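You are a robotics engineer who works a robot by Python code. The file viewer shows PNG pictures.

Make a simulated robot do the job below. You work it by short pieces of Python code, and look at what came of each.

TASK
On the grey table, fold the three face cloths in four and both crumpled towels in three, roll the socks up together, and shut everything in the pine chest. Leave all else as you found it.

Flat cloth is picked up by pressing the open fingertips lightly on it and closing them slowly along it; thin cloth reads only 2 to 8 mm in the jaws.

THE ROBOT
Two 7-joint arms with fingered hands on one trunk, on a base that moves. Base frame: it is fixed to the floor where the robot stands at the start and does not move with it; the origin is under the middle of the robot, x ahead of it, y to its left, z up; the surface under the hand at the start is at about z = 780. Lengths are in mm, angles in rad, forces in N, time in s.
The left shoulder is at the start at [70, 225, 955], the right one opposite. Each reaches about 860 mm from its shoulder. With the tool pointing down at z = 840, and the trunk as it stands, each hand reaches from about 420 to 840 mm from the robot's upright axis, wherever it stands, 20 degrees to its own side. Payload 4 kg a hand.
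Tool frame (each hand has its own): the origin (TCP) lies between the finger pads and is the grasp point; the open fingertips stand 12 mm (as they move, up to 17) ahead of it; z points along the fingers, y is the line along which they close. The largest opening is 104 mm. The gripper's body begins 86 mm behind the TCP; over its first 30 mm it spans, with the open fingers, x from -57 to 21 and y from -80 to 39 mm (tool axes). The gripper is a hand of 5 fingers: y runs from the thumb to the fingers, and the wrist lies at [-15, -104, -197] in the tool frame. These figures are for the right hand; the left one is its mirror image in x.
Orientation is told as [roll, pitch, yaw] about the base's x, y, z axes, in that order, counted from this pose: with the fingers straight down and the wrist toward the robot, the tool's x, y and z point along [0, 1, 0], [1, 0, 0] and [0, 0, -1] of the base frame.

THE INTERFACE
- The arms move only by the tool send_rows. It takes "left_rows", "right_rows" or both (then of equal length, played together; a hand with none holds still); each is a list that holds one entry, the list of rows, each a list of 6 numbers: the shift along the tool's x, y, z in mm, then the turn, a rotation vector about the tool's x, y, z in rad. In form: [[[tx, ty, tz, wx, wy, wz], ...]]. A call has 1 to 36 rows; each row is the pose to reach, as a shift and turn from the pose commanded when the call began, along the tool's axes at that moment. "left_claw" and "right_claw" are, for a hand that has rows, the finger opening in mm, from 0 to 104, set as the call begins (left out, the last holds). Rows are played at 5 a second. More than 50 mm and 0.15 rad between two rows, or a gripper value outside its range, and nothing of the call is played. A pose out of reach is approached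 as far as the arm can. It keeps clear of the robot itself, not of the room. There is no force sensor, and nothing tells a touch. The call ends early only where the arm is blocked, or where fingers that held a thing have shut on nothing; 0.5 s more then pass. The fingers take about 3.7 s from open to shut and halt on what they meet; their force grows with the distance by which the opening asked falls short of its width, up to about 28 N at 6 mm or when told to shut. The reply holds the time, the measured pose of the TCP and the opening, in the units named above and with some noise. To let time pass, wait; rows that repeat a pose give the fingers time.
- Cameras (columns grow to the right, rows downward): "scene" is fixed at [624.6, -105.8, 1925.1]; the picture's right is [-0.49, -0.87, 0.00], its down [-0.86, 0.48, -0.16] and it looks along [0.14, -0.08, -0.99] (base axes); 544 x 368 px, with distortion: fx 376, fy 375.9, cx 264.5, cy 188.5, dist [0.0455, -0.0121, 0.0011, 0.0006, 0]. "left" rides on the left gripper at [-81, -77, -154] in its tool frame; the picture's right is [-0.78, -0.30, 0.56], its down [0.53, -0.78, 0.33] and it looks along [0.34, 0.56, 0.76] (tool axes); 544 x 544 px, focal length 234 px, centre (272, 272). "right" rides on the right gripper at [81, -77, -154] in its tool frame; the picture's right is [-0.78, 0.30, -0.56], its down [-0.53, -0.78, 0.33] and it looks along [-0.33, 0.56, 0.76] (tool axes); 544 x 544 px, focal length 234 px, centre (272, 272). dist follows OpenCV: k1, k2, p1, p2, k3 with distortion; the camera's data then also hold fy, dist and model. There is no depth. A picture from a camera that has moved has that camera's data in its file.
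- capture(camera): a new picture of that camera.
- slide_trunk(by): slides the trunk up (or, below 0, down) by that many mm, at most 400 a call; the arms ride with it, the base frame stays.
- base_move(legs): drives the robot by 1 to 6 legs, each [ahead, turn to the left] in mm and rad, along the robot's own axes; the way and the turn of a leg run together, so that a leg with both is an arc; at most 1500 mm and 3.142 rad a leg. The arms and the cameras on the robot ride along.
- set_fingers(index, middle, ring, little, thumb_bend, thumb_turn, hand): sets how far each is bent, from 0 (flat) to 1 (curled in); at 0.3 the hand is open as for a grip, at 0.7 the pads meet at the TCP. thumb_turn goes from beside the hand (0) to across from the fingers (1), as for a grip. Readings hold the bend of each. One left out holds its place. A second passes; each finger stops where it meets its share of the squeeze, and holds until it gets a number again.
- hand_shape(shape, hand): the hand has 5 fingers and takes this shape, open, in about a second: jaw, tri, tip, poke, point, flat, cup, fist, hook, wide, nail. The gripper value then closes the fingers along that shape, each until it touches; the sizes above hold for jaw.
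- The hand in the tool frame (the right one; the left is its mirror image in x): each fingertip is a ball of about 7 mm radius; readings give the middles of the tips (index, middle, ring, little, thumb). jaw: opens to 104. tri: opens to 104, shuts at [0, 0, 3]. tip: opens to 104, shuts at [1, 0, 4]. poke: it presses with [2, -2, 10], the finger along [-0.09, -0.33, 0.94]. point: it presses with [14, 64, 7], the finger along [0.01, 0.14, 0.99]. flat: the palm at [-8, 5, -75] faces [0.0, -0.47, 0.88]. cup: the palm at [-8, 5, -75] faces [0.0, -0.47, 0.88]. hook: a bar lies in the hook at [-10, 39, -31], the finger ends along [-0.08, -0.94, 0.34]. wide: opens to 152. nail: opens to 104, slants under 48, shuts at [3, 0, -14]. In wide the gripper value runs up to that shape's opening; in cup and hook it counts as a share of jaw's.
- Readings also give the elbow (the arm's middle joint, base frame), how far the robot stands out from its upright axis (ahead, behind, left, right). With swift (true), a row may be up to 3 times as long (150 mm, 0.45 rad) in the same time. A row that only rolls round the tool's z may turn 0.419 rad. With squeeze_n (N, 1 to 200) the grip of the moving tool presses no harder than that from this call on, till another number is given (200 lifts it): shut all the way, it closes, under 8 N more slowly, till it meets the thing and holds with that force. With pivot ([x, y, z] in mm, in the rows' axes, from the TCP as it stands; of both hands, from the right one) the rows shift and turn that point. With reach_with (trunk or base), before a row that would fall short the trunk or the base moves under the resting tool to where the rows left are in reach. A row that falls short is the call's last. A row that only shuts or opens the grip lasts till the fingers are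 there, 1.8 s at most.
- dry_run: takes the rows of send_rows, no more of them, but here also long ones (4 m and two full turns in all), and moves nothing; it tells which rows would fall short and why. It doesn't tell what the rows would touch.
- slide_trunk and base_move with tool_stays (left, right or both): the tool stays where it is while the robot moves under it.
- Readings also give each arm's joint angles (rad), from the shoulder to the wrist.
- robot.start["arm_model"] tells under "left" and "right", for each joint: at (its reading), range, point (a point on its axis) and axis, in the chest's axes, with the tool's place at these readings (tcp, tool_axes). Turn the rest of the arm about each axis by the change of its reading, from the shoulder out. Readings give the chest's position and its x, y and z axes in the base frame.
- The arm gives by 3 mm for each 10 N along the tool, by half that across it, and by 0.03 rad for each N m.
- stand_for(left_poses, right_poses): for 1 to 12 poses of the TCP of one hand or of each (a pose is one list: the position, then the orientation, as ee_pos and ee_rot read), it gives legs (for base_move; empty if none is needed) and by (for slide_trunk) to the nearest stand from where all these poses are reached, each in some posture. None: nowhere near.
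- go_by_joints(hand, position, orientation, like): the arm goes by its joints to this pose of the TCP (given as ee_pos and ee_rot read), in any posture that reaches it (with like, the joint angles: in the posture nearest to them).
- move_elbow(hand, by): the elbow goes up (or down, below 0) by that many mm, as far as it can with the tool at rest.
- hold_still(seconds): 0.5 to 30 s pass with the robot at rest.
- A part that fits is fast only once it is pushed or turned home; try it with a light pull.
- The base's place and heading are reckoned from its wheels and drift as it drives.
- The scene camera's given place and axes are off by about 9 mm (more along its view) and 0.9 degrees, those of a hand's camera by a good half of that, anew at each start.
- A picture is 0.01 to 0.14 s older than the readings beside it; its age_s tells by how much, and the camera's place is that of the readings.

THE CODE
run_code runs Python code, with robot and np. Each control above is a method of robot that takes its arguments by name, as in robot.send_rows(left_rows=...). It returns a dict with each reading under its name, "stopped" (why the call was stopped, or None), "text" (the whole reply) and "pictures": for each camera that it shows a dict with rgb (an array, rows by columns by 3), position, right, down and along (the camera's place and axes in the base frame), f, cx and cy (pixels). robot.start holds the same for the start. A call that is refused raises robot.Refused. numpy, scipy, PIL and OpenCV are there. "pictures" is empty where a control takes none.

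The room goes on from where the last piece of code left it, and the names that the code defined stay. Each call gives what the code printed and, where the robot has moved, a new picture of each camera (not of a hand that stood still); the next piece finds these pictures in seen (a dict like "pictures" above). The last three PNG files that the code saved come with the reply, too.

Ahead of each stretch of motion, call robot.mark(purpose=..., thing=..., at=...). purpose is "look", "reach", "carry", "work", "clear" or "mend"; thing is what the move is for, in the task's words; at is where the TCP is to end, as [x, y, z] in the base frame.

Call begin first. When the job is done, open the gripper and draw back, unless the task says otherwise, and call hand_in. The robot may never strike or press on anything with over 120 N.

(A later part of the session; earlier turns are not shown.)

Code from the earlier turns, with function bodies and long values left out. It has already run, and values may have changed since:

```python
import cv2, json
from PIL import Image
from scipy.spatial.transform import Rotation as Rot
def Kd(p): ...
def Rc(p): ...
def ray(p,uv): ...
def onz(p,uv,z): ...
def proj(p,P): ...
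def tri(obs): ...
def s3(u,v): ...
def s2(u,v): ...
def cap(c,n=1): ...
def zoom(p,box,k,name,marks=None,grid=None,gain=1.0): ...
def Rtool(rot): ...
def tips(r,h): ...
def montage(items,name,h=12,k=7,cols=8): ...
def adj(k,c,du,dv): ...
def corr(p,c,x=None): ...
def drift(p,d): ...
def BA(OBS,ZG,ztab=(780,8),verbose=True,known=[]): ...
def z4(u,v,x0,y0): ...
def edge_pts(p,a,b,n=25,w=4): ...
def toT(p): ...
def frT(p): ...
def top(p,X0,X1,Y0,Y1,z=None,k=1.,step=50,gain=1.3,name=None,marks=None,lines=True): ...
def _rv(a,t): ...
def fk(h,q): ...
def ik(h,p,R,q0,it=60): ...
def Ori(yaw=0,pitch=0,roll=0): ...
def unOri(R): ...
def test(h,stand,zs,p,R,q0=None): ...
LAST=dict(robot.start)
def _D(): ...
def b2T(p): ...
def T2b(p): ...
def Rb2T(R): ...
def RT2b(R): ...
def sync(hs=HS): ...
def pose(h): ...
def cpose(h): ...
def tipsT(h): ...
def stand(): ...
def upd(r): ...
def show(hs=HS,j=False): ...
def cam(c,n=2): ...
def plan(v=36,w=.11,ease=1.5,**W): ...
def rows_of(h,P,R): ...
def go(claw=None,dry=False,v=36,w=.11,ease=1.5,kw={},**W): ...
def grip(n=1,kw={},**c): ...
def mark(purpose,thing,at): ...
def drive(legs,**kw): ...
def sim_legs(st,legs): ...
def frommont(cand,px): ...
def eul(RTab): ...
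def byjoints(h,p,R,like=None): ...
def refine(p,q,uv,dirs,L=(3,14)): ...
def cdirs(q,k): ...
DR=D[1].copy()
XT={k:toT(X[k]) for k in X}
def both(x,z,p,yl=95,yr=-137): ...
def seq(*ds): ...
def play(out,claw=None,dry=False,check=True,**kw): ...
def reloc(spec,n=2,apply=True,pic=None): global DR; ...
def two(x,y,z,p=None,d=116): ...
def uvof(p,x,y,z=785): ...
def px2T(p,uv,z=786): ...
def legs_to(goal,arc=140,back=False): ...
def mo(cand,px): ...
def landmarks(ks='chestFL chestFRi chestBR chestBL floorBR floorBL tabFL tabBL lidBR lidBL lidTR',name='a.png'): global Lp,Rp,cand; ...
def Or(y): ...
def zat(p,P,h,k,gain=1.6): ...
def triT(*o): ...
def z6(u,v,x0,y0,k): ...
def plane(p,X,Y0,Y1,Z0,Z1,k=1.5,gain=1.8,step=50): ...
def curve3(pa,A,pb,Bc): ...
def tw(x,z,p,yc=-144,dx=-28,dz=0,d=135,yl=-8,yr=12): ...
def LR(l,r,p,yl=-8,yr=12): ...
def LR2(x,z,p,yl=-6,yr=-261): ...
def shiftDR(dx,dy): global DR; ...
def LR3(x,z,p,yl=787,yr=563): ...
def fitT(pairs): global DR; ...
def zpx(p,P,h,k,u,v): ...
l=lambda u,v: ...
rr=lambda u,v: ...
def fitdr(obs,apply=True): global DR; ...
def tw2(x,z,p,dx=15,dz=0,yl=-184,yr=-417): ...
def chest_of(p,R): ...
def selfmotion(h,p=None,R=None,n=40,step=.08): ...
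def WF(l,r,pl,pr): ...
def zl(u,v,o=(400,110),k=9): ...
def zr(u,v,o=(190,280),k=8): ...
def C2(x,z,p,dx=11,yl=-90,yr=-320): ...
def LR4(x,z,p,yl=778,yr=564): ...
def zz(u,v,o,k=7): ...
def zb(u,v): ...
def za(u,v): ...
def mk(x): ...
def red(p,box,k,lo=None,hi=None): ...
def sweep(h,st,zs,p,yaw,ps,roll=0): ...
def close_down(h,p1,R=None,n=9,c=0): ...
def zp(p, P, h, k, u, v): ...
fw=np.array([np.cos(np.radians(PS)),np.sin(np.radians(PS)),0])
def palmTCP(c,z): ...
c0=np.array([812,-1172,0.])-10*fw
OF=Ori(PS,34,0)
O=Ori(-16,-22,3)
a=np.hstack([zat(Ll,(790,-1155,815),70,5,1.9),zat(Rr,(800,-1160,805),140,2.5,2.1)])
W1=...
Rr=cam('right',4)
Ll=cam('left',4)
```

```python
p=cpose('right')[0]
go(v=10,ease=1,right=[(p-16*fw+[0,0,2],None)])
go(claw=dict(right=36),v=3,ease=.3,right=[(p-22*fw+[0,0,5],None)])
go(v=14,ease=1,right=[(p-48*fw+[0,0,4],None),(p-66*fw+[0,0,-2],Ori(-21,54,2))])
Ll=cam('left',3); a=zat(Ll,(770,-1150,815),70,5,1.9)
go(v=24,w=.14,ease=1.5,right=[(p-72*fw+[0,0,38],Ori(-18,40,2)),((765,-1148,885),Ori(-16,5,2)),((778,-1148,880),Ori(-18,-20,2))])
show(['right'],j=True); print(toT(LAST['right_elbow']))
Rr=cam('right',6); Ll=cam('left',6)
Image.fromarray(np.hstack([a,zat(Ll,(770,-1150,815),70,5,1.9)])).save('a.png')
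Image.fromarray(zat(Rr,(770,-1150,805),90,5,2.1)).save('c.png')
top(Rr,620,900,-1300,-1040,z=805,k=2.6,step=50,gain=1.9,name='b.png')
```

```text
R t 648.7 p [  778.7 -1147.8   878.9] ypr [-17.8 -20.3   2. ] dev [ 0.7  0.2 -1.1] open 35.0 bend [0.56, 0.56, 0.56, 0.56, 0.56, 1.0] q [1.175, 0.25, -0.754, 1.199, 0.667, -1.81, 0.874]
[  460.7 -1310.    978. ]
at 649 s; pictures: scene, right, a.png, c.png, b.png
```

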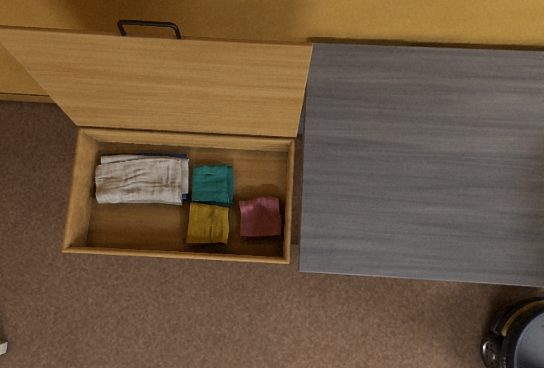

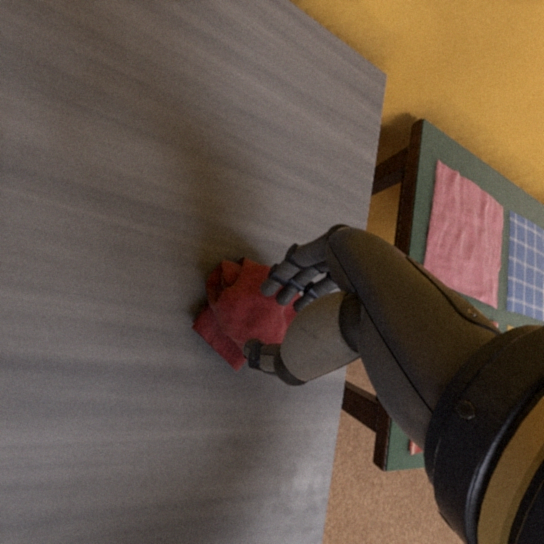

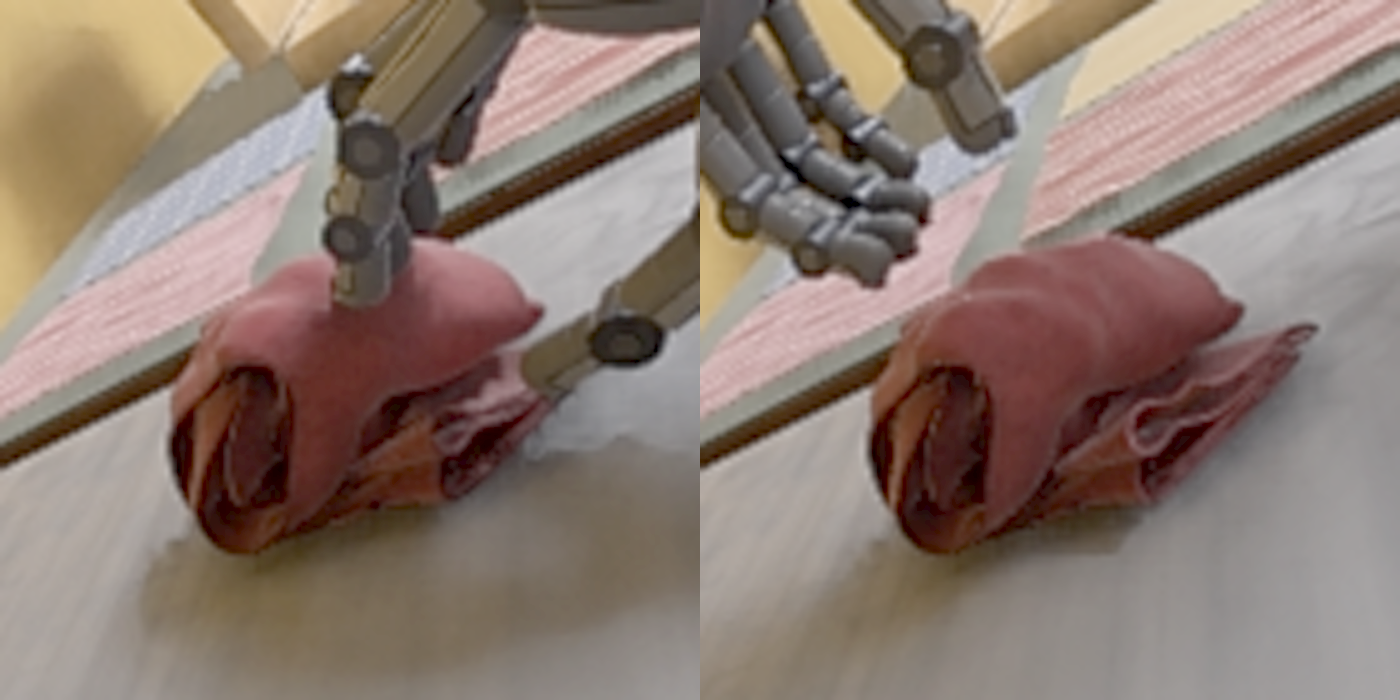

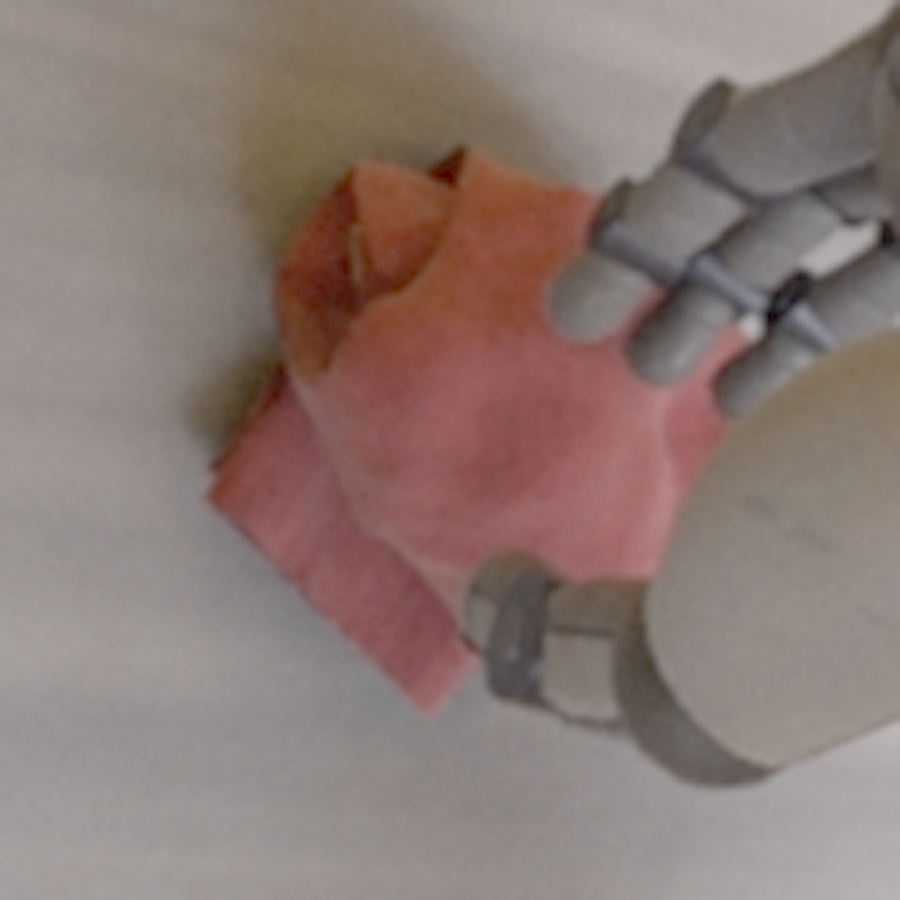

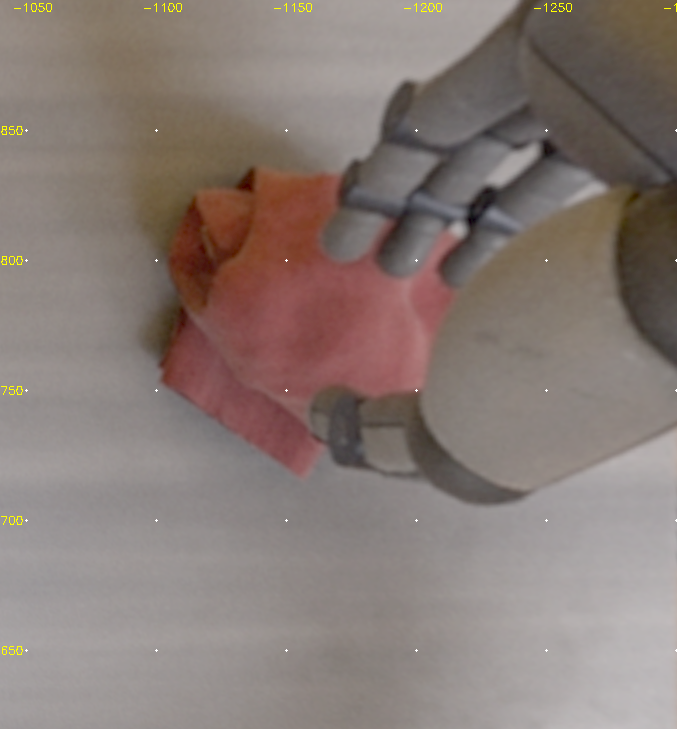

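```python
O=Ori(-18,-30,3)
mark('reach','socks',(795,-1158,819))
go(v=12,ease=1.5,claw=dict(right=92),right=[((792,-1156,872),O)])
go(v=18,ease=1.5,right=[((795,-1158,845),O),((795,-1158,819),O)]); show(['right']); print(tipsT('right')[[0,1,2,4]].round())
Ll=cam('left',3); a=zat(Ll,(780,-1150,825),70,5,1.9)
mark('carry','socks',(760,-1158,930))
close_down('right',(795,-1158,809),n=12,c=14); show(['right']); print(tipsT('right')[[0,1,2,4]].round())
go(v=16,ease=1.5,right=[((795,-1158,850),Ori(-16,-24,3))]); show(['right'])
Rr=cam('right',3); Ll=cam('left',3)
Image.fromarray(np.hstack([a,zat(Ll,(780,-1150,835),70,5,1.9)])).save('a.png')
```

```text
R t 651.2 p [  796.2 -1157.8   818.3] ypr [-17.8 -29.8   3.1] dev [ 1.2  0.2 -0.7] open 93.5 bend [0.34, 0.35, 0.34, 0.36, 0.33, 0.98]
[[  840. -1165.   789.]
 [  834. -1181.   788.]
 [  831. -1199.   790.]
 [  750. -1143.   842.]]
R t 655.4 p [  795.7 -1158.2   808.5] ypr [-17.8 -29.8   3.1] dev [ 0.7 -0.2 -0.5] open 1.0 bend [0.67, 0.7, 0.71, 0.72, 0.67, 1.0]
[[  801. -1152.   801.]
 [  795. -1169.   800.]
 [  787. -1185.   805.]
 [  777. -1150.   816.]]
R t 657.0 p [  795.8 -1158.8   849. ] ypr [-15.8 -24.    3.1] dev [ 0.8 -0.8 -1. ] open 1.0 bend [0.67, 0.69, 0.71, 0.72, 0.67, 1.0]
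at 657 s; pictures: scene, right, a.png
```

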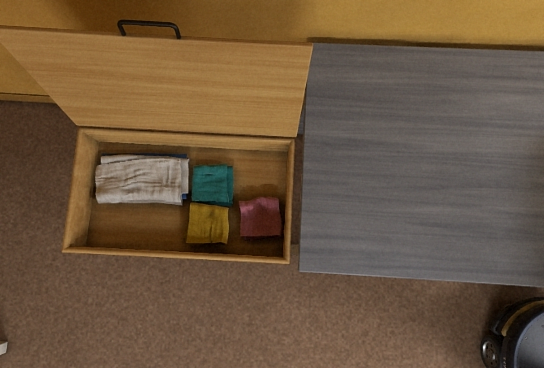

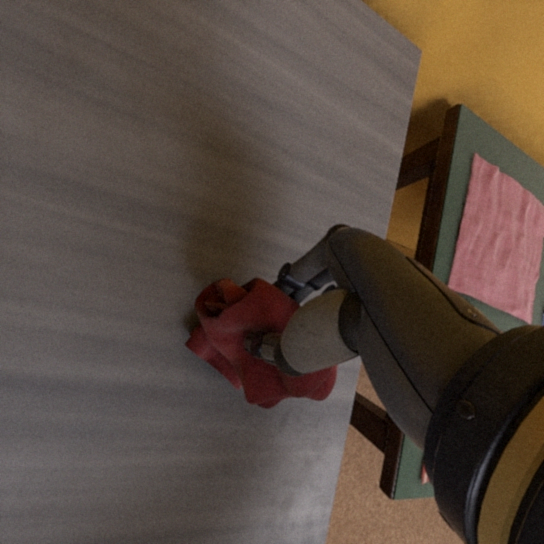

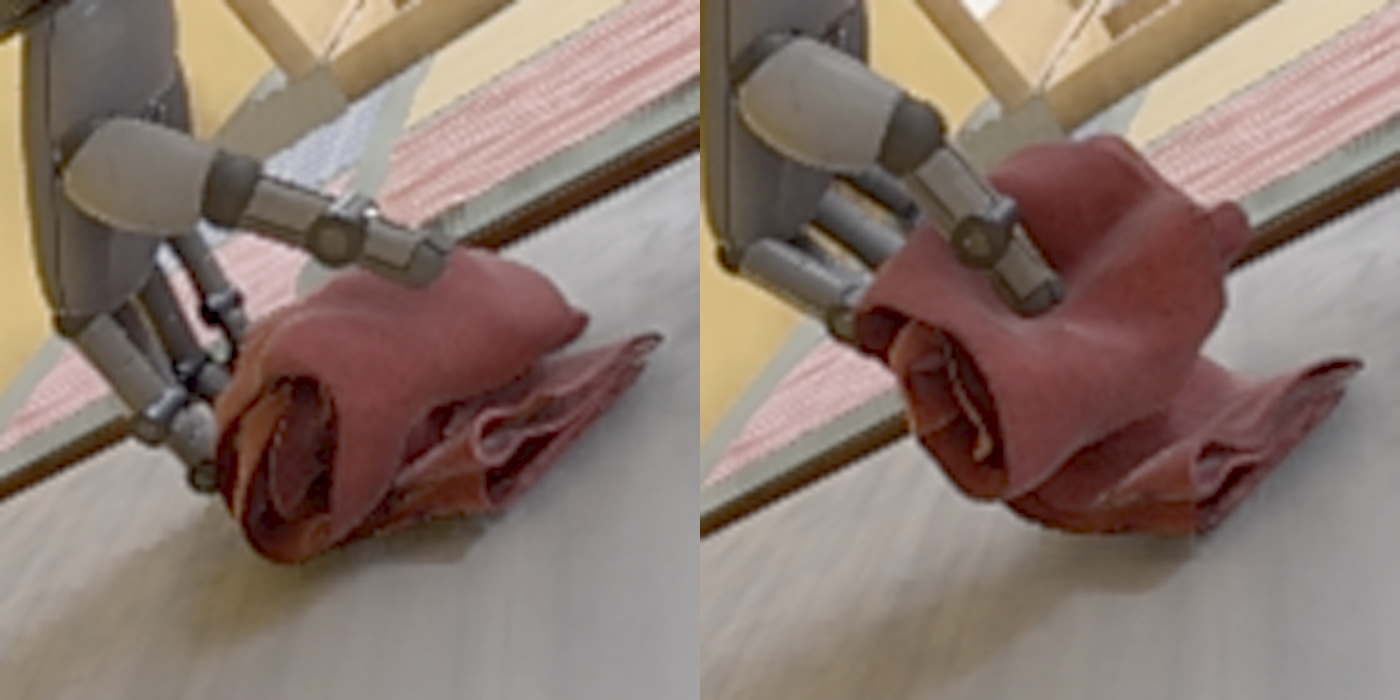

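```python
mark('carry','socks',(720,300,945))
go(v=30,ease=2,right=[((770,-1165,910),Ori(-8,-10,3)),((660,-1190,945),Ori(0,8,3))],left=[((770,-890,905),None),((640,-850,935),Ori(-10,8,-3))]); show(j=True)
print(LAST['stands out'])
lg=legs_to(np.array([205,480,0.]),arc=130); print(np.round(lg), sim_legs(stand(),lg[:2]))
if abs(lg[1][0])<=1500:
    drive(lg); show(); landmarks()
```

```text
L t 660.4 p [ 641.2 -849.7  934.5] ypr [-9.9  8.1 -3.1] dev [ 1.2  0.3 -0.5] open 50.3 bend [0.51, 0.51, 0.51, 0.51, 0.5, 1.0] q [0.897, 0.805, -0.668, 2.236, 0.798, -1.595, 0.836]
R t 660.4 p [  660.7 -1190.3   944.2] ypr [0.  7.8 2.8] dev [ 0.7 -0.3 -0.8] open 1.4 bend [0.66, 0.69, 0.71, 0.72, 0.66, 1.0] q [0.967, 0.714, -0.71, 2.171, 0.693, -1.728, 0.942]
[570.0, 270.0, 530.0, 510.0]
[[   0.   91.]
 [1416.    0.]
 [ 130.  -90.]] [122.6 397.1  90.3]
stand [195.3 479.3  -0.4]
L t 679.9 p [708.2 646.  934.4] ypr [-10.2   8.   -3.2] dev [0. 0. 0.] open 50.3 bend [0.51, 0.51, 0.51, 0.51, 0.5, 1.0]
R t 679.9 p [726.9 305.6 944.3] ypr [-0.1  7.9  3.1] dev [0. 0. 0.] open 1.4 bend [0.67, 0.7, 0.71, 0.72, 0.67, 1.0]
at 680 s; pictures: scene, right, left, a.png
```

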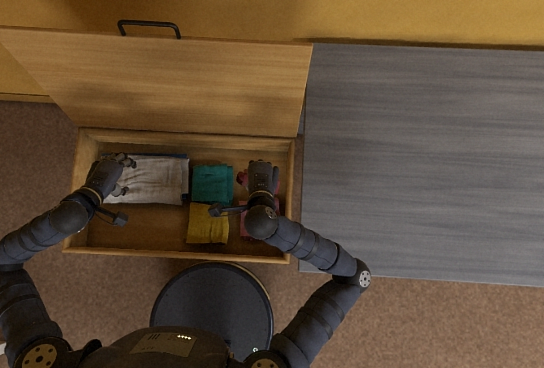

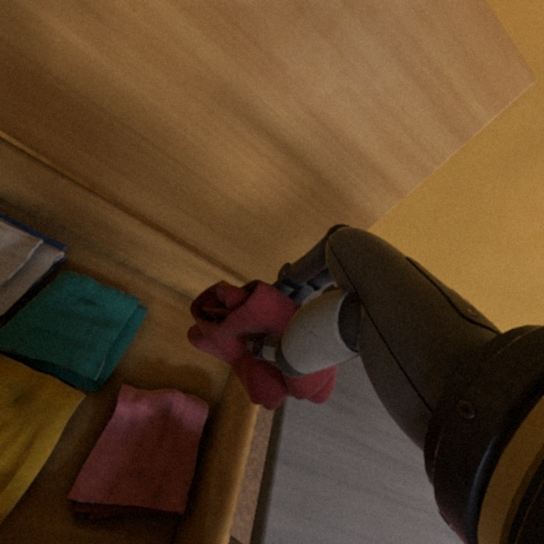

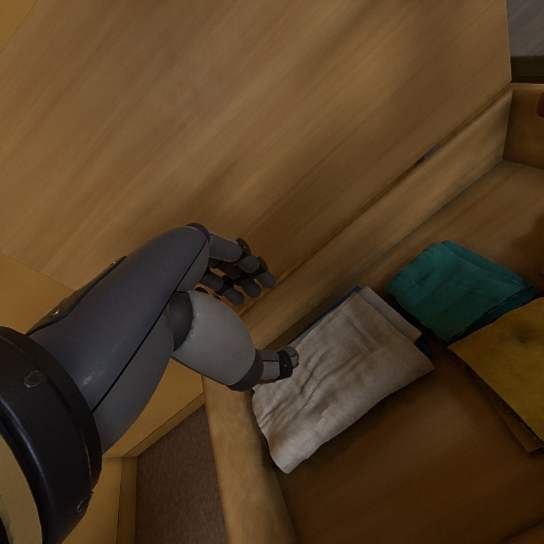

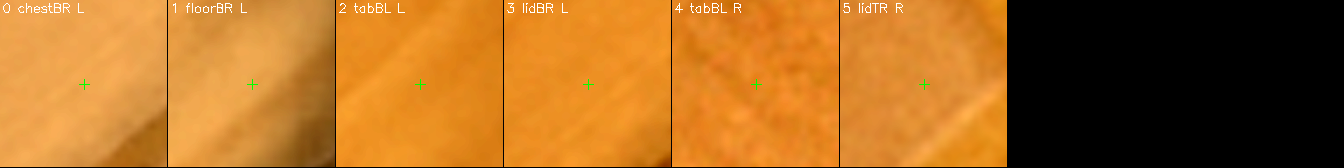

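```python
Lp=corr(cap('left',6),'left');Rp=corr(cap('right',6),'right')
a=zoom(Lp,(444,60,544,180),6,None,grid=20,gain=2); b=zoom(Rp,(444,30,544,150),6,None,grid=20,gain=1.8)
Image.fromarray(np.hstack([a,b])).save('a.png')
for k in XT:
    if k[:3] in ('che','flo','lid','tab'): print(k,proj(drift(Lp,DR),frT(XT[k])).round(),proj(drift(Rp,DR),frT(XT[k])).round())
Ll=cam('left',3); Rr=cam('right',3); Sn=cam('scene',3)
Image.fromarray(np.hstack([top(p,540,930,180,600,k=1.2,z=658,gain=2.0) for p in (Sn,Ll,Rr)])).save('b.png')
```

```text
chestBL [199. 333.] [-164.   11.]
chestBR [496.  80.] [289. 293.]
chestFL [257. 667.] [-7494.  -133.]
chestFRi [1245.  132.] [210. 591.]
floorBL [240. 350.] [-113.  112.]
floorBR [489. 150.] [253. 315.]
lidBL [195. 332.] [-169.    1.]
lidBR [494.  74.] [293. 290.]
lidTR [ 426. -521.] [523.  83.]
tabBL [376.  55.] [321. 210.]
tabFL [2032.  -30.] [250. 676.]
at 681 s; pictures: a.png, b.png
```

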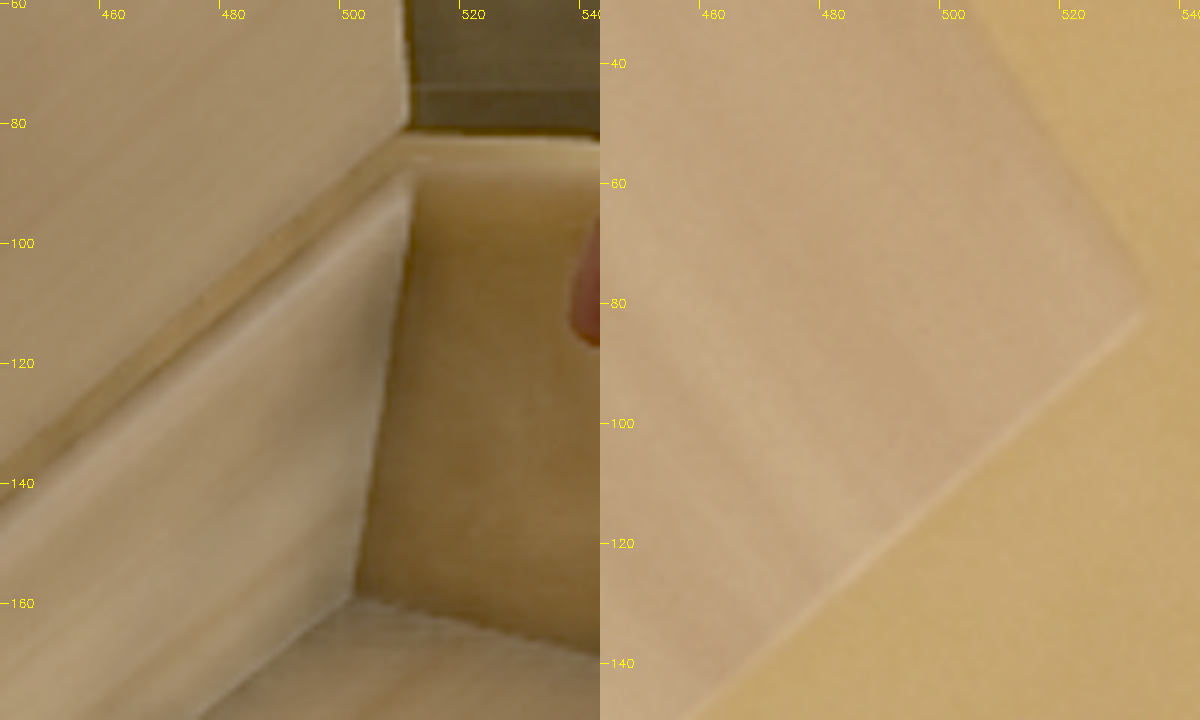

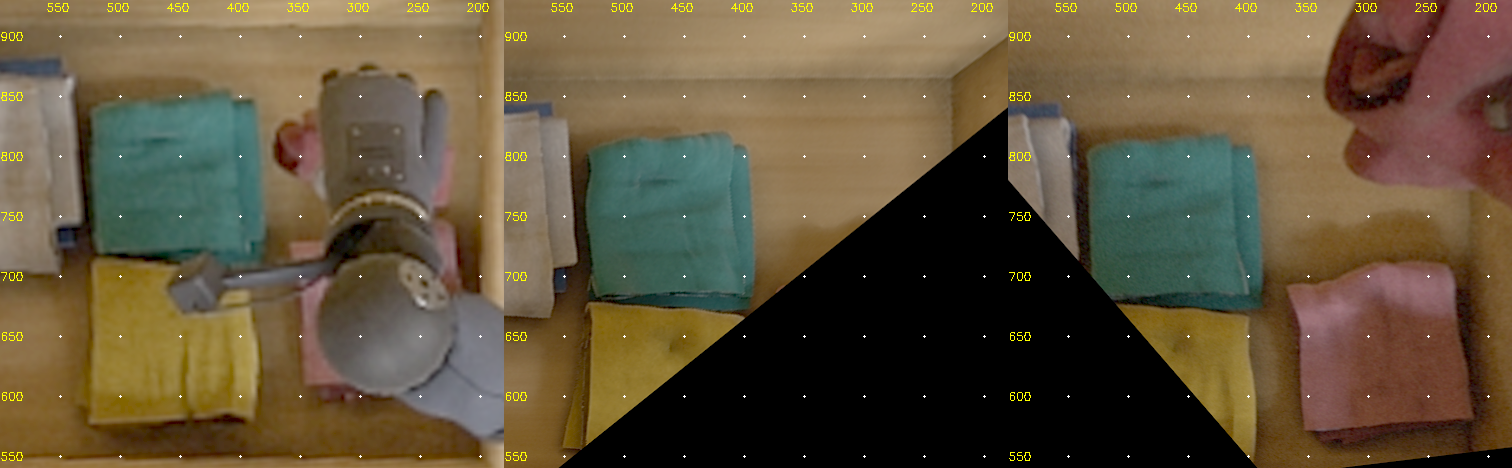

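```python
obs=[(Lp,XT['floorBR'],zz(357,597,(444,60),6)),(Lp,XT['lidBR'],zz(410,122,(444,60),6)),(Rp,XT['lidTR'],zz(546,310,(444,30),6)),
     (Lp,np.array([692,823,668.]),np.array([287,474.])),(Rp,np.array([606.5,345,668.]),np.array([68,498.]))]
fitdr(obs); sync(); show(j=True); print(stand())
Ll=cam('left',3); Rr=cam('right',3)
Image.fromarray(np.hstack([top(p,540,930,180,600,k=1.2,z=658,gain=2.0) for p in (Sn,Ll,Rr)])).save('b.png')
Image.fromarray(np.hstack([zoom(Rr,(160,250,360,450),3.5,None,gain=2.3),zoom(Rr,(40,350,240,550-6),3.6,None,gain=2.5)[:700,:700] if False else cv2.resize(zoom(Rr,(40,344,240,544),3.5,None,gain=2.5),(700,700))])).save('a.png')
```

```text
drift [ 27.1 -23.4   5.1] -> [ 51.8 -43.6  -1.6] res [-0.3 -1.4 -0.9 -0.4 -0.6  0.   2.2 -1.8 -0.8  1.3]
L t 679.9 p [744.3 637.8 934.4] ypr [-10.6   8.   -3.2] dev [0. 0. 0.] open 50.3 bend [0.51, 0.51, 0.51, 0.51, 0.5, 1.0] q [0.897, 0.803, -0.668, 2.234, 0.799, -1.593, 0.833]
R t 679.9 p [760.7 297.3 944.3] ypr [-0.5  7.9  3.1] dev [0. 0. 0.] open 1.4 bend [0.67, 0.7, 0.71, 0.72, 0.67, 1.0] q [0.963, 0.714, -0.705, 2.169, 0.695, -1.721, 0.941]
[230.3 474.6  -0.8]
at 681 s; pictures: b.png, a.png
```

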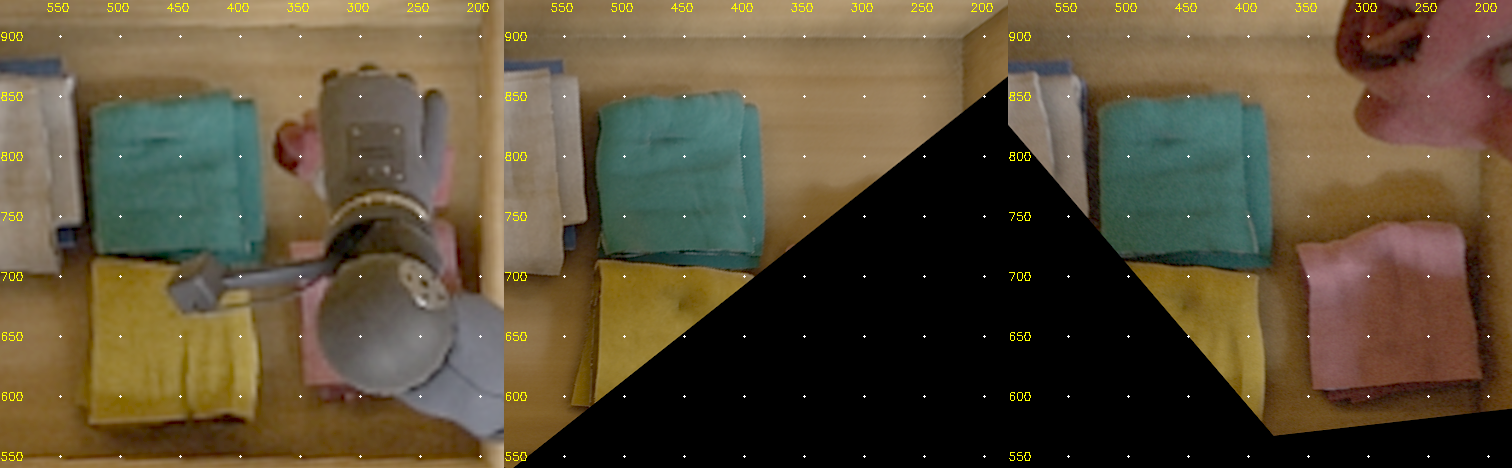

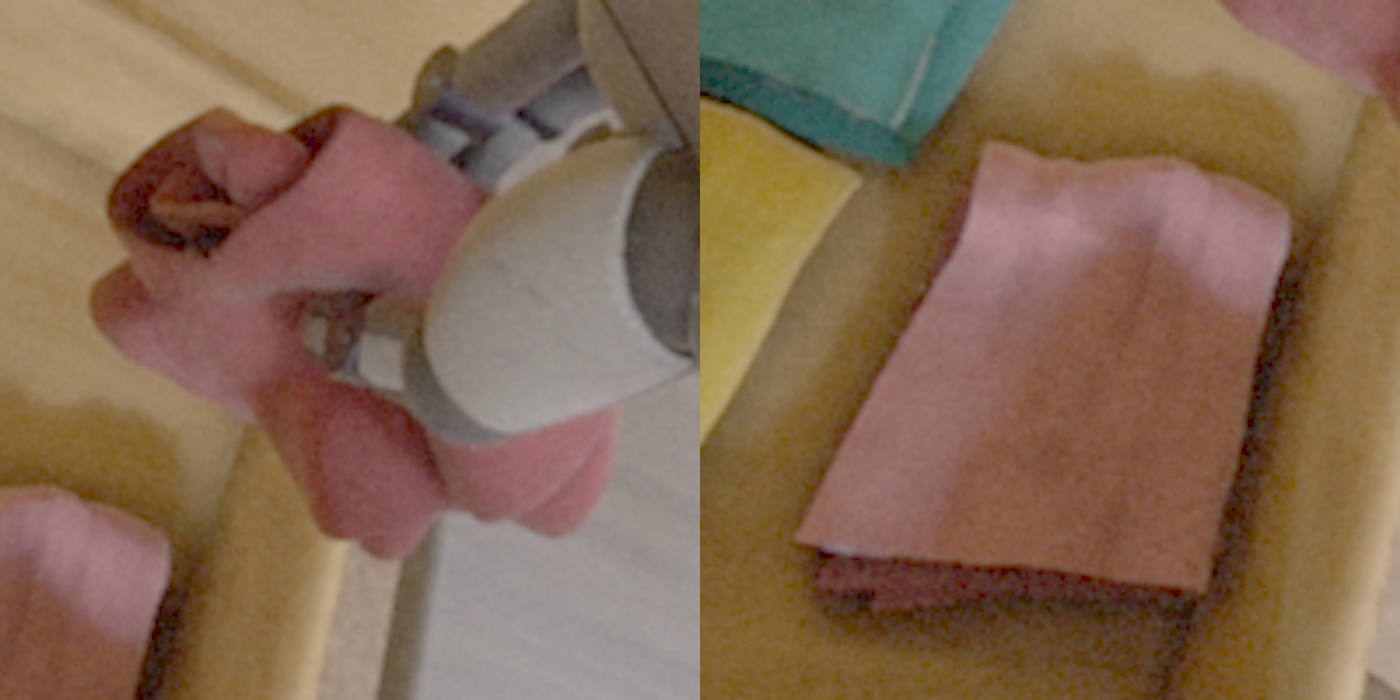

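```python
def follow(h,wps,v=20,w=.1,q=None,st=None,zs=None):
    "min-norm prediction of the arm along a path: list of (q, points in table frame)"
    P,R=plan(v,w,1.5,**{h:wps})[h]; st=stand() if st is None else st; zs=LAST['chest position'][2] if zs is None else zs
    Rb=Rot.from_euler('z',st[2],degrees=True).as_matrix(); o=np.array([st[0],st[1],zs]); q=np.array(LAST[h+'_joint angles'] if q is None else q,float); out=[]
    for p,r in zip(P,R):
        pc,Rc=(p-o)@Rb,Rb.T@r
        for k in range(5):
            pp,RR,A,Pp=fk(h,q); e=np.r_[(pc-pp)/300,Rot.from_matrix(Rc@RR.T).as_rotvec()]; J=np.vstack([np.cross(A,pp-Pp).T/300,A.T]); q=q+np.linalg.pinv(J)@e
        out.append((q.copy(),Pp@Rb.T+o,p,r))
    return out
BOX=dict(table=([512,-1330,750],[1241,155,782]),front=([532,183,630],[546,876,760]),rwall=([532,183,630],[925,198,760]),lwall=([532,862,630],[925,876,760]),back=([908,183,630],[925,876,760]))
def dbox(p,b): return np.linalg.norm(np.maximum(0,np.maximum(np.array(b[0])-p,p-np.array(b[1]))),axis=-1)
def clear(h,fo):
    res={}
    for q,Pp,p,r in fo:
        s=np.linspace(0,1,12)[:,None]; fa=Pp[3]*(1-s)+Pp[5]*s; hb=Pp[5]*(1-s)+(p+r@np.array([-10*(1 if h=='right' else -1),-25,-100]))*s; cm=p+r@np.array([81*(1 if h=='right' else -1),-77,-154])
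        for k,b in BOX.items():
            for n,x in (('forearm',fa),('hand',hb),('cam',cm[None])): res[n,k]=min(res.get((n,k),999),dbox(x,b).min())
    return {k:int(v) for k,v in res.items() if v<110}
print(toT(LAST['right_elbow']))
W1=[((808,303,820),Ori(6,12,2)),((815,304,738),Ori(8,16,2)),((840,305,700),Ori(8,26,2)),((854,305,678),Ori(8,32,2))]
fo=follow('right',W1); print(fo[-1][0].round(2),fo[-1][1][[3,5]].round(),clear('right',fo))
for o in selfmotion('right')[:6]: print(o)
```

```text
[448.5  49.4 954. ]
[ 0.4  0.6 -0.8  1.6 -0.3 -0.5  1.1] [[410.  84. 825.]
 [666. 257. 789.]] {('forearm', 'table'): 27, ('hand', 'table'): 101, ('forearm', 'front'): 45, ('forearm', 'rwall'): 40, ('hand', 'rwall'): 65}
(1, array([ 1. ,  0.7, -0.7,  2.2,  0.7, -1.7,  0.9]), array([ 290., -431., -135.]))
(1, array([ 1.1,  0.8, -0.9,  2.2,  0.8, -1.6,  1.1]), array([ 287., -460.,  -84.]))
(1, array([ 1.4,  0.9, -1.2,  2.2,  0.9, -1.5,  1.2]), array([ 283., -475.,  -35.]))
(1, array([ 1.6,  0.9, -1.5,  2.2,  0.9, -1.3,  1.3]), array([ 279., -481.,   10.]))
(1, array([ 1.9,  0.9, -1.8,  2.2,  1. , -1.2,  1.4]), array([ 274., -479.,   54.]))
(1, array([ 2.1,  0.9, -2. ,  2.2,  1. , -1.1,  1.5]), array([ 268., -470.,  101.]))
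at 681 s; pictures: none, as the robot has not moved
```

```python
for o in selfmotion('right')[2:6]:
    fo=follow('right',W1,q=o[1]); print(o[2][2],fo[-1][0].round(2),fo[-1][1][[3,5]].round().tolist(),clear('right',fo))
```

```text
-35.0 [ 0.7  0.7 -1.3  1.6 -0.4 -0.7  1.6] [[463.0, 44.0, 889.0], [666.0, 257.0, 789.0]] {('forearm', 'table'): 49, ('hand', 'table'): 101, ('forearm', 'front'): 80, ('forearm', 'rwall'): 51, ('hand', 'rwall'): 65}
10.0 [ 0.9  0.7 -1.5  1.6 -0.5 -0.7  1.8] [[490.0, 38.0, 922.0], [666.0, 257.0, 789.0]] {('forearm', 'table'): 59, ('hand', 'table'): 101, ('forearm', 'front'): 95, ('forearm', 'rwall'): 56, ('hand', 'rwall'): 65}
54.0 [ 1.   0.7 -1.8  1.6 -0.5 -0.8  2. ] [[514.0, 40.0, 952.0], [666.0, 257.0, 789.0]] {('forearm', 'table'): 66, ('hand', 'table'): 101, ('forearm', 'front'): 107, ('forearm', 'rwall'): 58, ('hand', 'rwall'): 65}
101.0 [ 1.2  0.7 -2.   1.6 -0.5 -0.8  2.1] [[534.0, 47.0, 977.0], [666.0, 257.0, 789.0]] {('forearm', 'table'): 73, ('hand', 'table'): 101, ('forearm', 'rwall'): 60, ('hand', 'rwall'): 65}
at 681 s; pictures: none, as the robot has not moved
```

```python
mark('carry','socks',(854,308,678))
upd(robot.move_elbow(hand='right',by=200)); show(['right'],j=True); print(toT(LAST['right_elbow']))
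W1=[((808,306,820),Ori(3,12,2)),((813,308,740),Ori(4,16,2))]
W2=[((840,308,702),Ori(4,26,2)),((854,308,680),Ori(4,32,2))]
fo=follow('right',W1+W2); c=clear('right',fo); print(fo[-1][1][[3,5]].round().tolist(),c)
if min(c.values())>58:
    go(v=24,ease=2,right=W1); show(['right'],j=True); print(toT(LAST['right_elbow']))
Ll=cam('left',6); Rr=cam('right',3)
Image.fromarray(np.hstack([zat(Ll,(815,308,700),70,5,2.2),zoom(Rr,(140,250,340,450),3.5,None,gain=2.5)])).save('a.png')
```

```text
R t 683.3 p [760.6 296.9 944.1] ypr [-0.5  7.9  3.1] dev [-0.1 -0.4 -0.2] open 1.4 bend [0.67, 0.7, 0.71, 0.72, 0.67, 1.0] q [1.909, 0.929, -1.841, 2.169, 0.976, -1.19, 1.41]
[ 429.7    2.9 1154. ]
[[532.0, 52.0, 966.0], [663.0, 273.0, 791.0]] {('forearm', 'table'): 80, ('forearm', 'rwall'): 71, ('hand', 'rwall'): 81}
R t 686.0 p [813.  307.6 739.7] ypr [ 4.2 16.   2. ] dev [ 0.  -0.4 -0.3] open 1.4 bend [0.67, 0.7, 0.71, 0.72, 0.67, 1.0] q [1.407, 0.782, -1.972, 1.887, 0.197, -0.922, 1.721]
[ 469.9   34.6 1039. ]
at 687 s; pictures: scene, right, a.png
```

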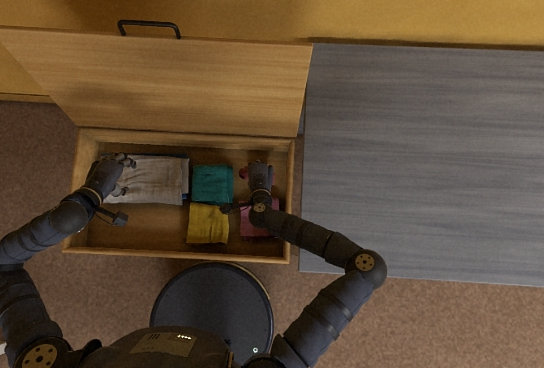

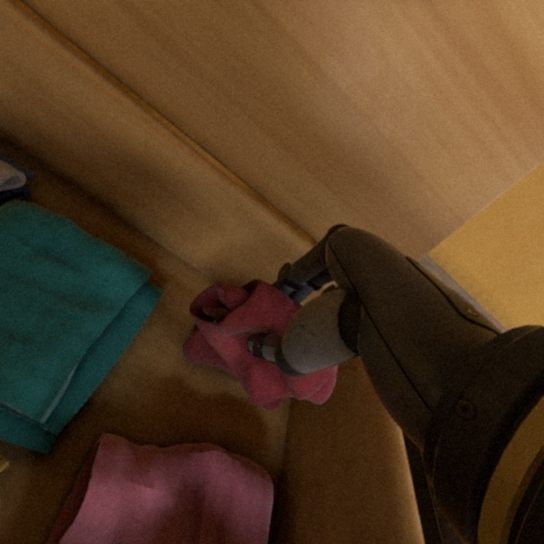

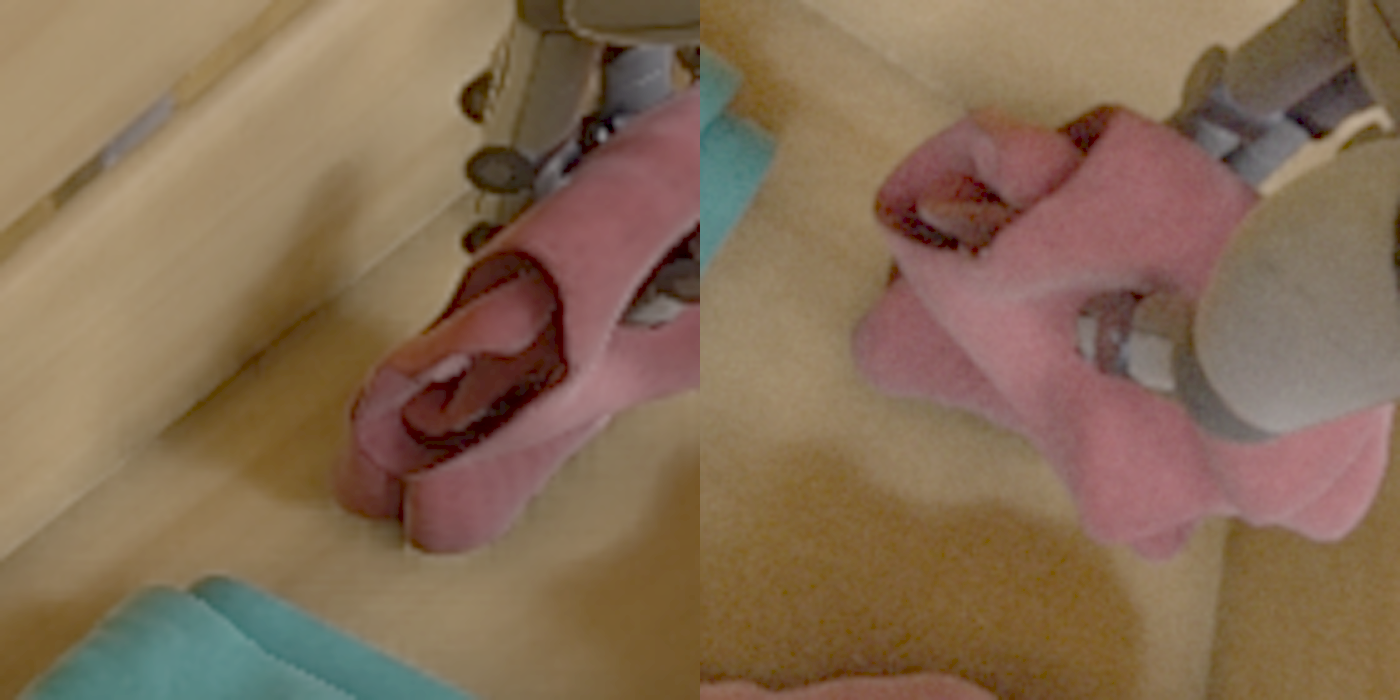

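```python
W2=[((840,308,728),Ori(4,16,2)),((866,308,704),Ori(4,24,2)),((858,308,682),Ori(4,34,2))]
fo=follow('right',W2); c=clear('right',fo); print(c)
if min(c.values())>58: go(v=14,ease=1.5,right=W2)
show(['right'],j=True); print(toT(LAST['right_elbow']))
Ll=cam('left',6); Rr=cam('right',3)
Image.fromarray(np.hstack([zat(Ll,(850,308,675),56,6.25,2.2),zoom(Rr,(140,250,340,450),3.5,None,gain=2.5)])).save('a.png')
```

```text
{('forearm', 'table'): 76, ('forearm', 'front'): 109, ('forearm', 'rwall'): 67, ('hand', 'rwall'): 79, ('hand', 'back'): 107}
R t 691.4 p [857.4 307.8 682. ] ypr [ 4.1 33.9  2.1] dev [-0.6 -0.2  0. ] open 1.4 bend [0.67, 0.7, 0.71, 0.72, 0.66, 1.0] q [1.082, 0.689, -1.862, 1.604, -0.459, -0.911, 2.058]
[460.9  59.8 958. ]
at 691 s; pictures: scene, right, a.png
```

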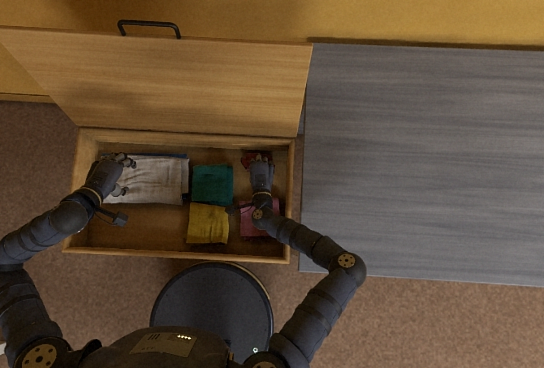

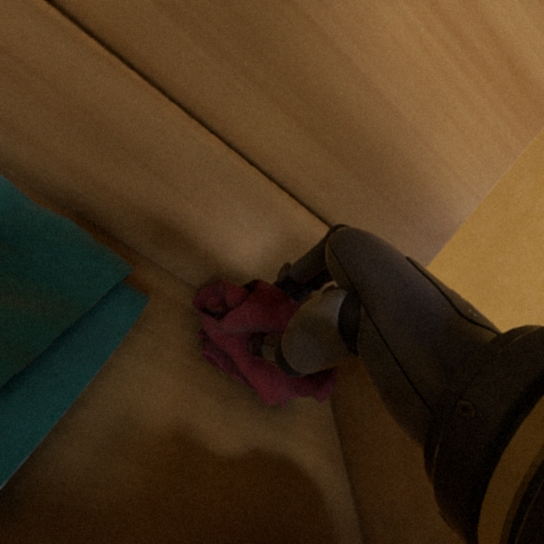

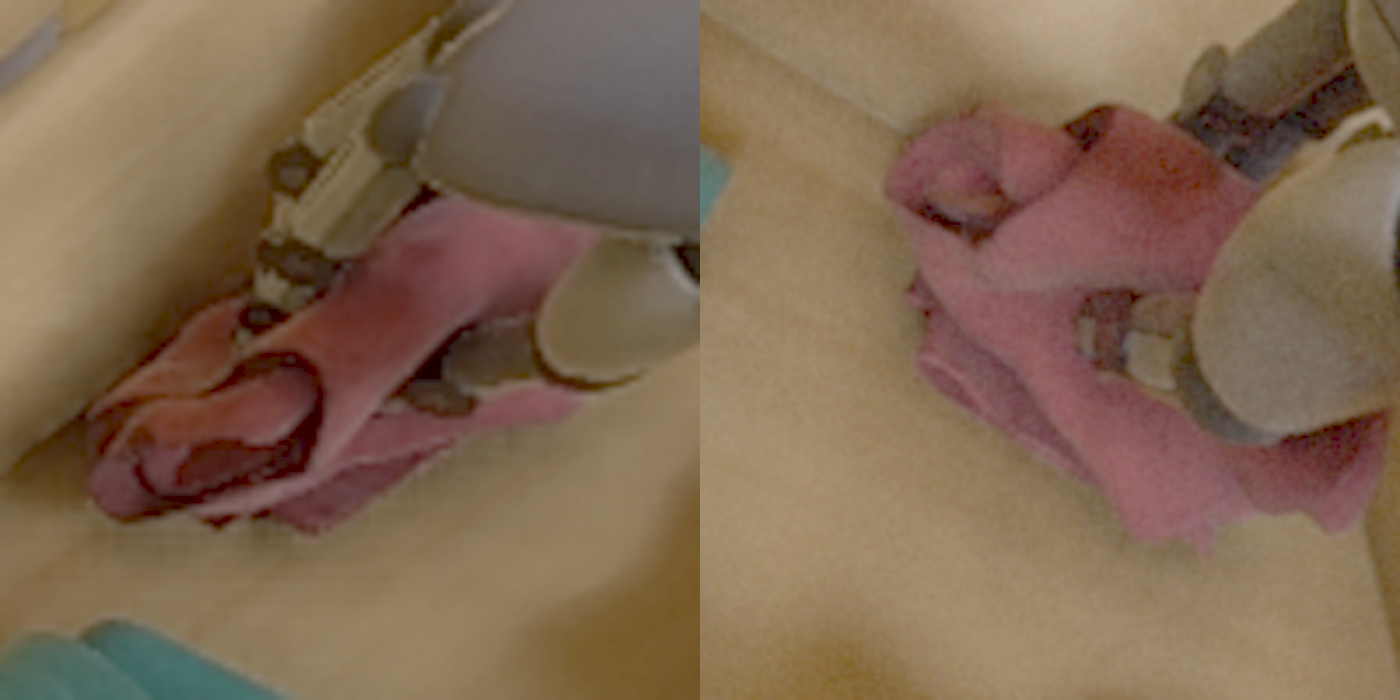

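```python
mark('clear','socks',(770,300,800))
go(claw=dict(right=50),v=2,ease=.3,right=[((852,308,686),None)])
grip(n=1,right=50) if LAST['right_opening' if 'right_opening' in LAST else [k for k in LAST if k.startswith('right') and ('open' in k or 'grip' in k)][0]]<40 else None
go(v=20,ease=1.5,right=[((835,308,704),Ori(4,32,2)),((815,306,745),Ori(3,20,2)),((775,300,790),Ori(0,4,3))])
show(['right'],j=True)
Ll=cam('left',8); Rr=cam('right',8); Sn=cam('scene',4)
Image.fromarray(np.hstack([zat(Ll,(850,308,675),56,6.25,2.2),zat(Rr,(850,300,675),70,5,2.4)])).save('a.png')
Image.fromarray(np.hstack([top(p,560,930,180,420,k=2,z=665,gain=2.2) for p in (Sn,Rr)])).save('b.png')
```

```text
R t 695.1 p [774.5 299.8 790.2] ypr [0.  3.8 3.3] dev [-0.5 -0.2  0.2] open 49.6 bend [0.51, 0.51, 0.51, 0.51, 0.51, 1.0] q [1.555, 0.852, -1.909, 2.016, 0.656, -1.035, 1.517]
at 695 s; pictures: scene, right, a.png, b.png
```

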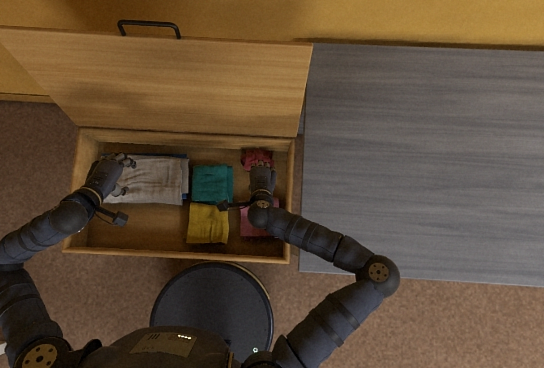

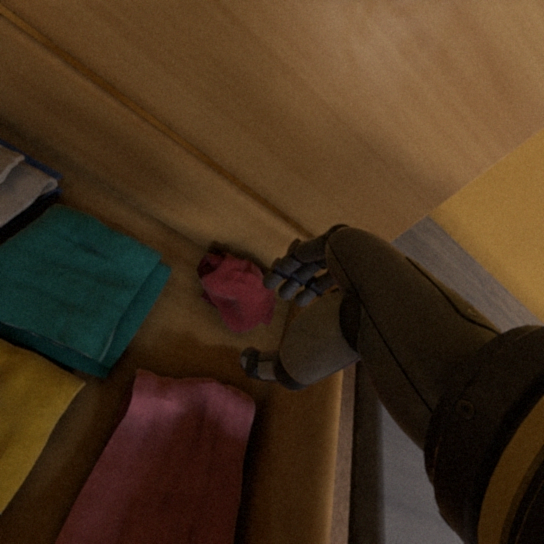

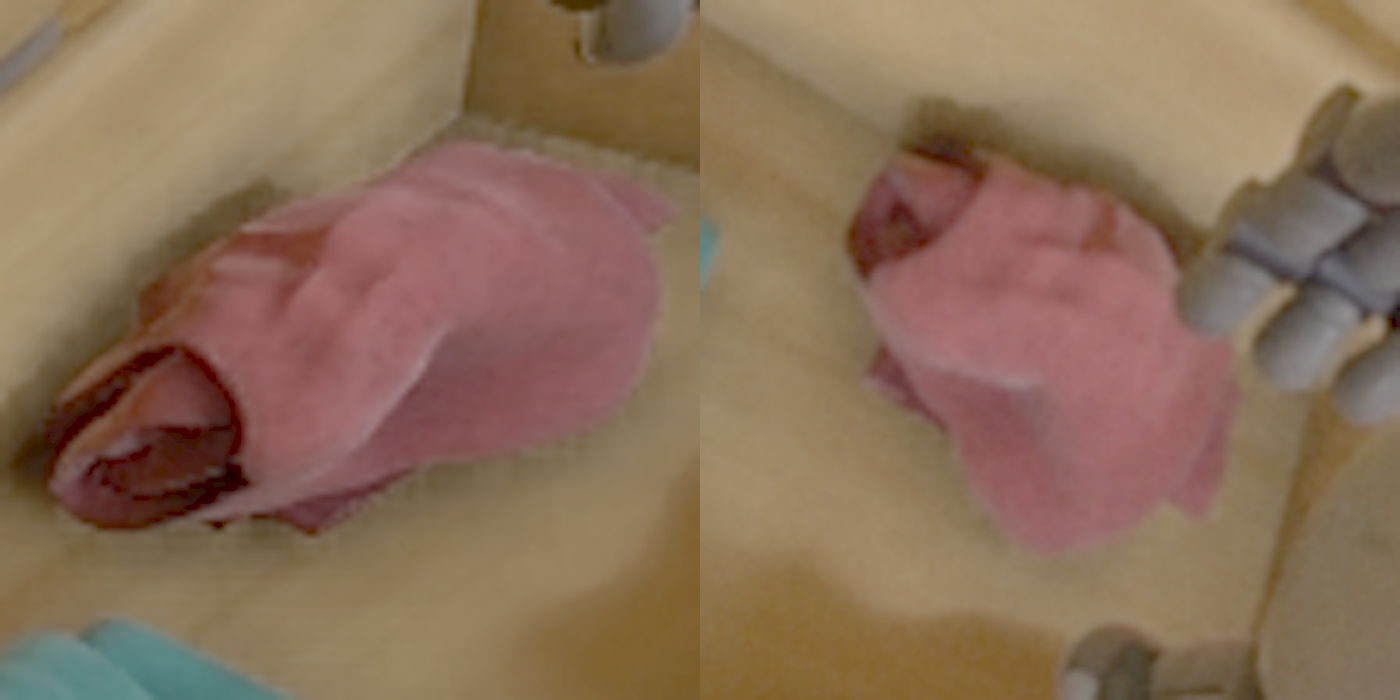

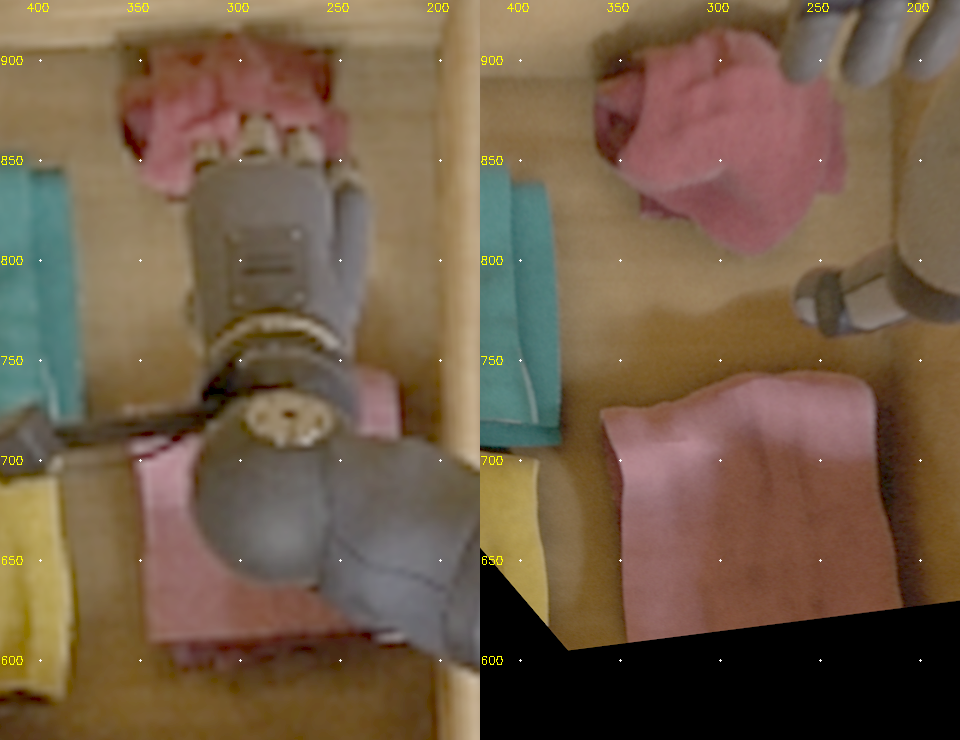

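```python
Ra=drift(Rp,DR)
a=zoom(Ra,(55,365,235,535),4,None,gain=2.5,grid=20); b=zoom(Rr,(60,350,280,544),680/194,None,gain=2.5,grid=20)
Image.fromarray(np.hstack([a,b[:680]])).save('a.png')
print(toT(Ra['position']),toT(Rr['position']))
ims=[]
for z in (655,665,675,685):
    A=top(Ra,590,770,195,375,k=2.2,z=z,gain=2.4); B=top(Rr,590,770,195,375,k=2.2,z=z,gain=2.4); C=top(Sn0 if 'Sn0' in globals() else Sn,590,770,195,375,k=2.2,z=z,gain=2.2)
    ims.append(np.vstack([A,B]))
Image.fromarray(np.hstack(ims)).save('b.png')
```

```text
[ 665.3  366.2 1091. ] [689.1 367.7 943.6]
at 695 s; pictures: a.png, b.png
```

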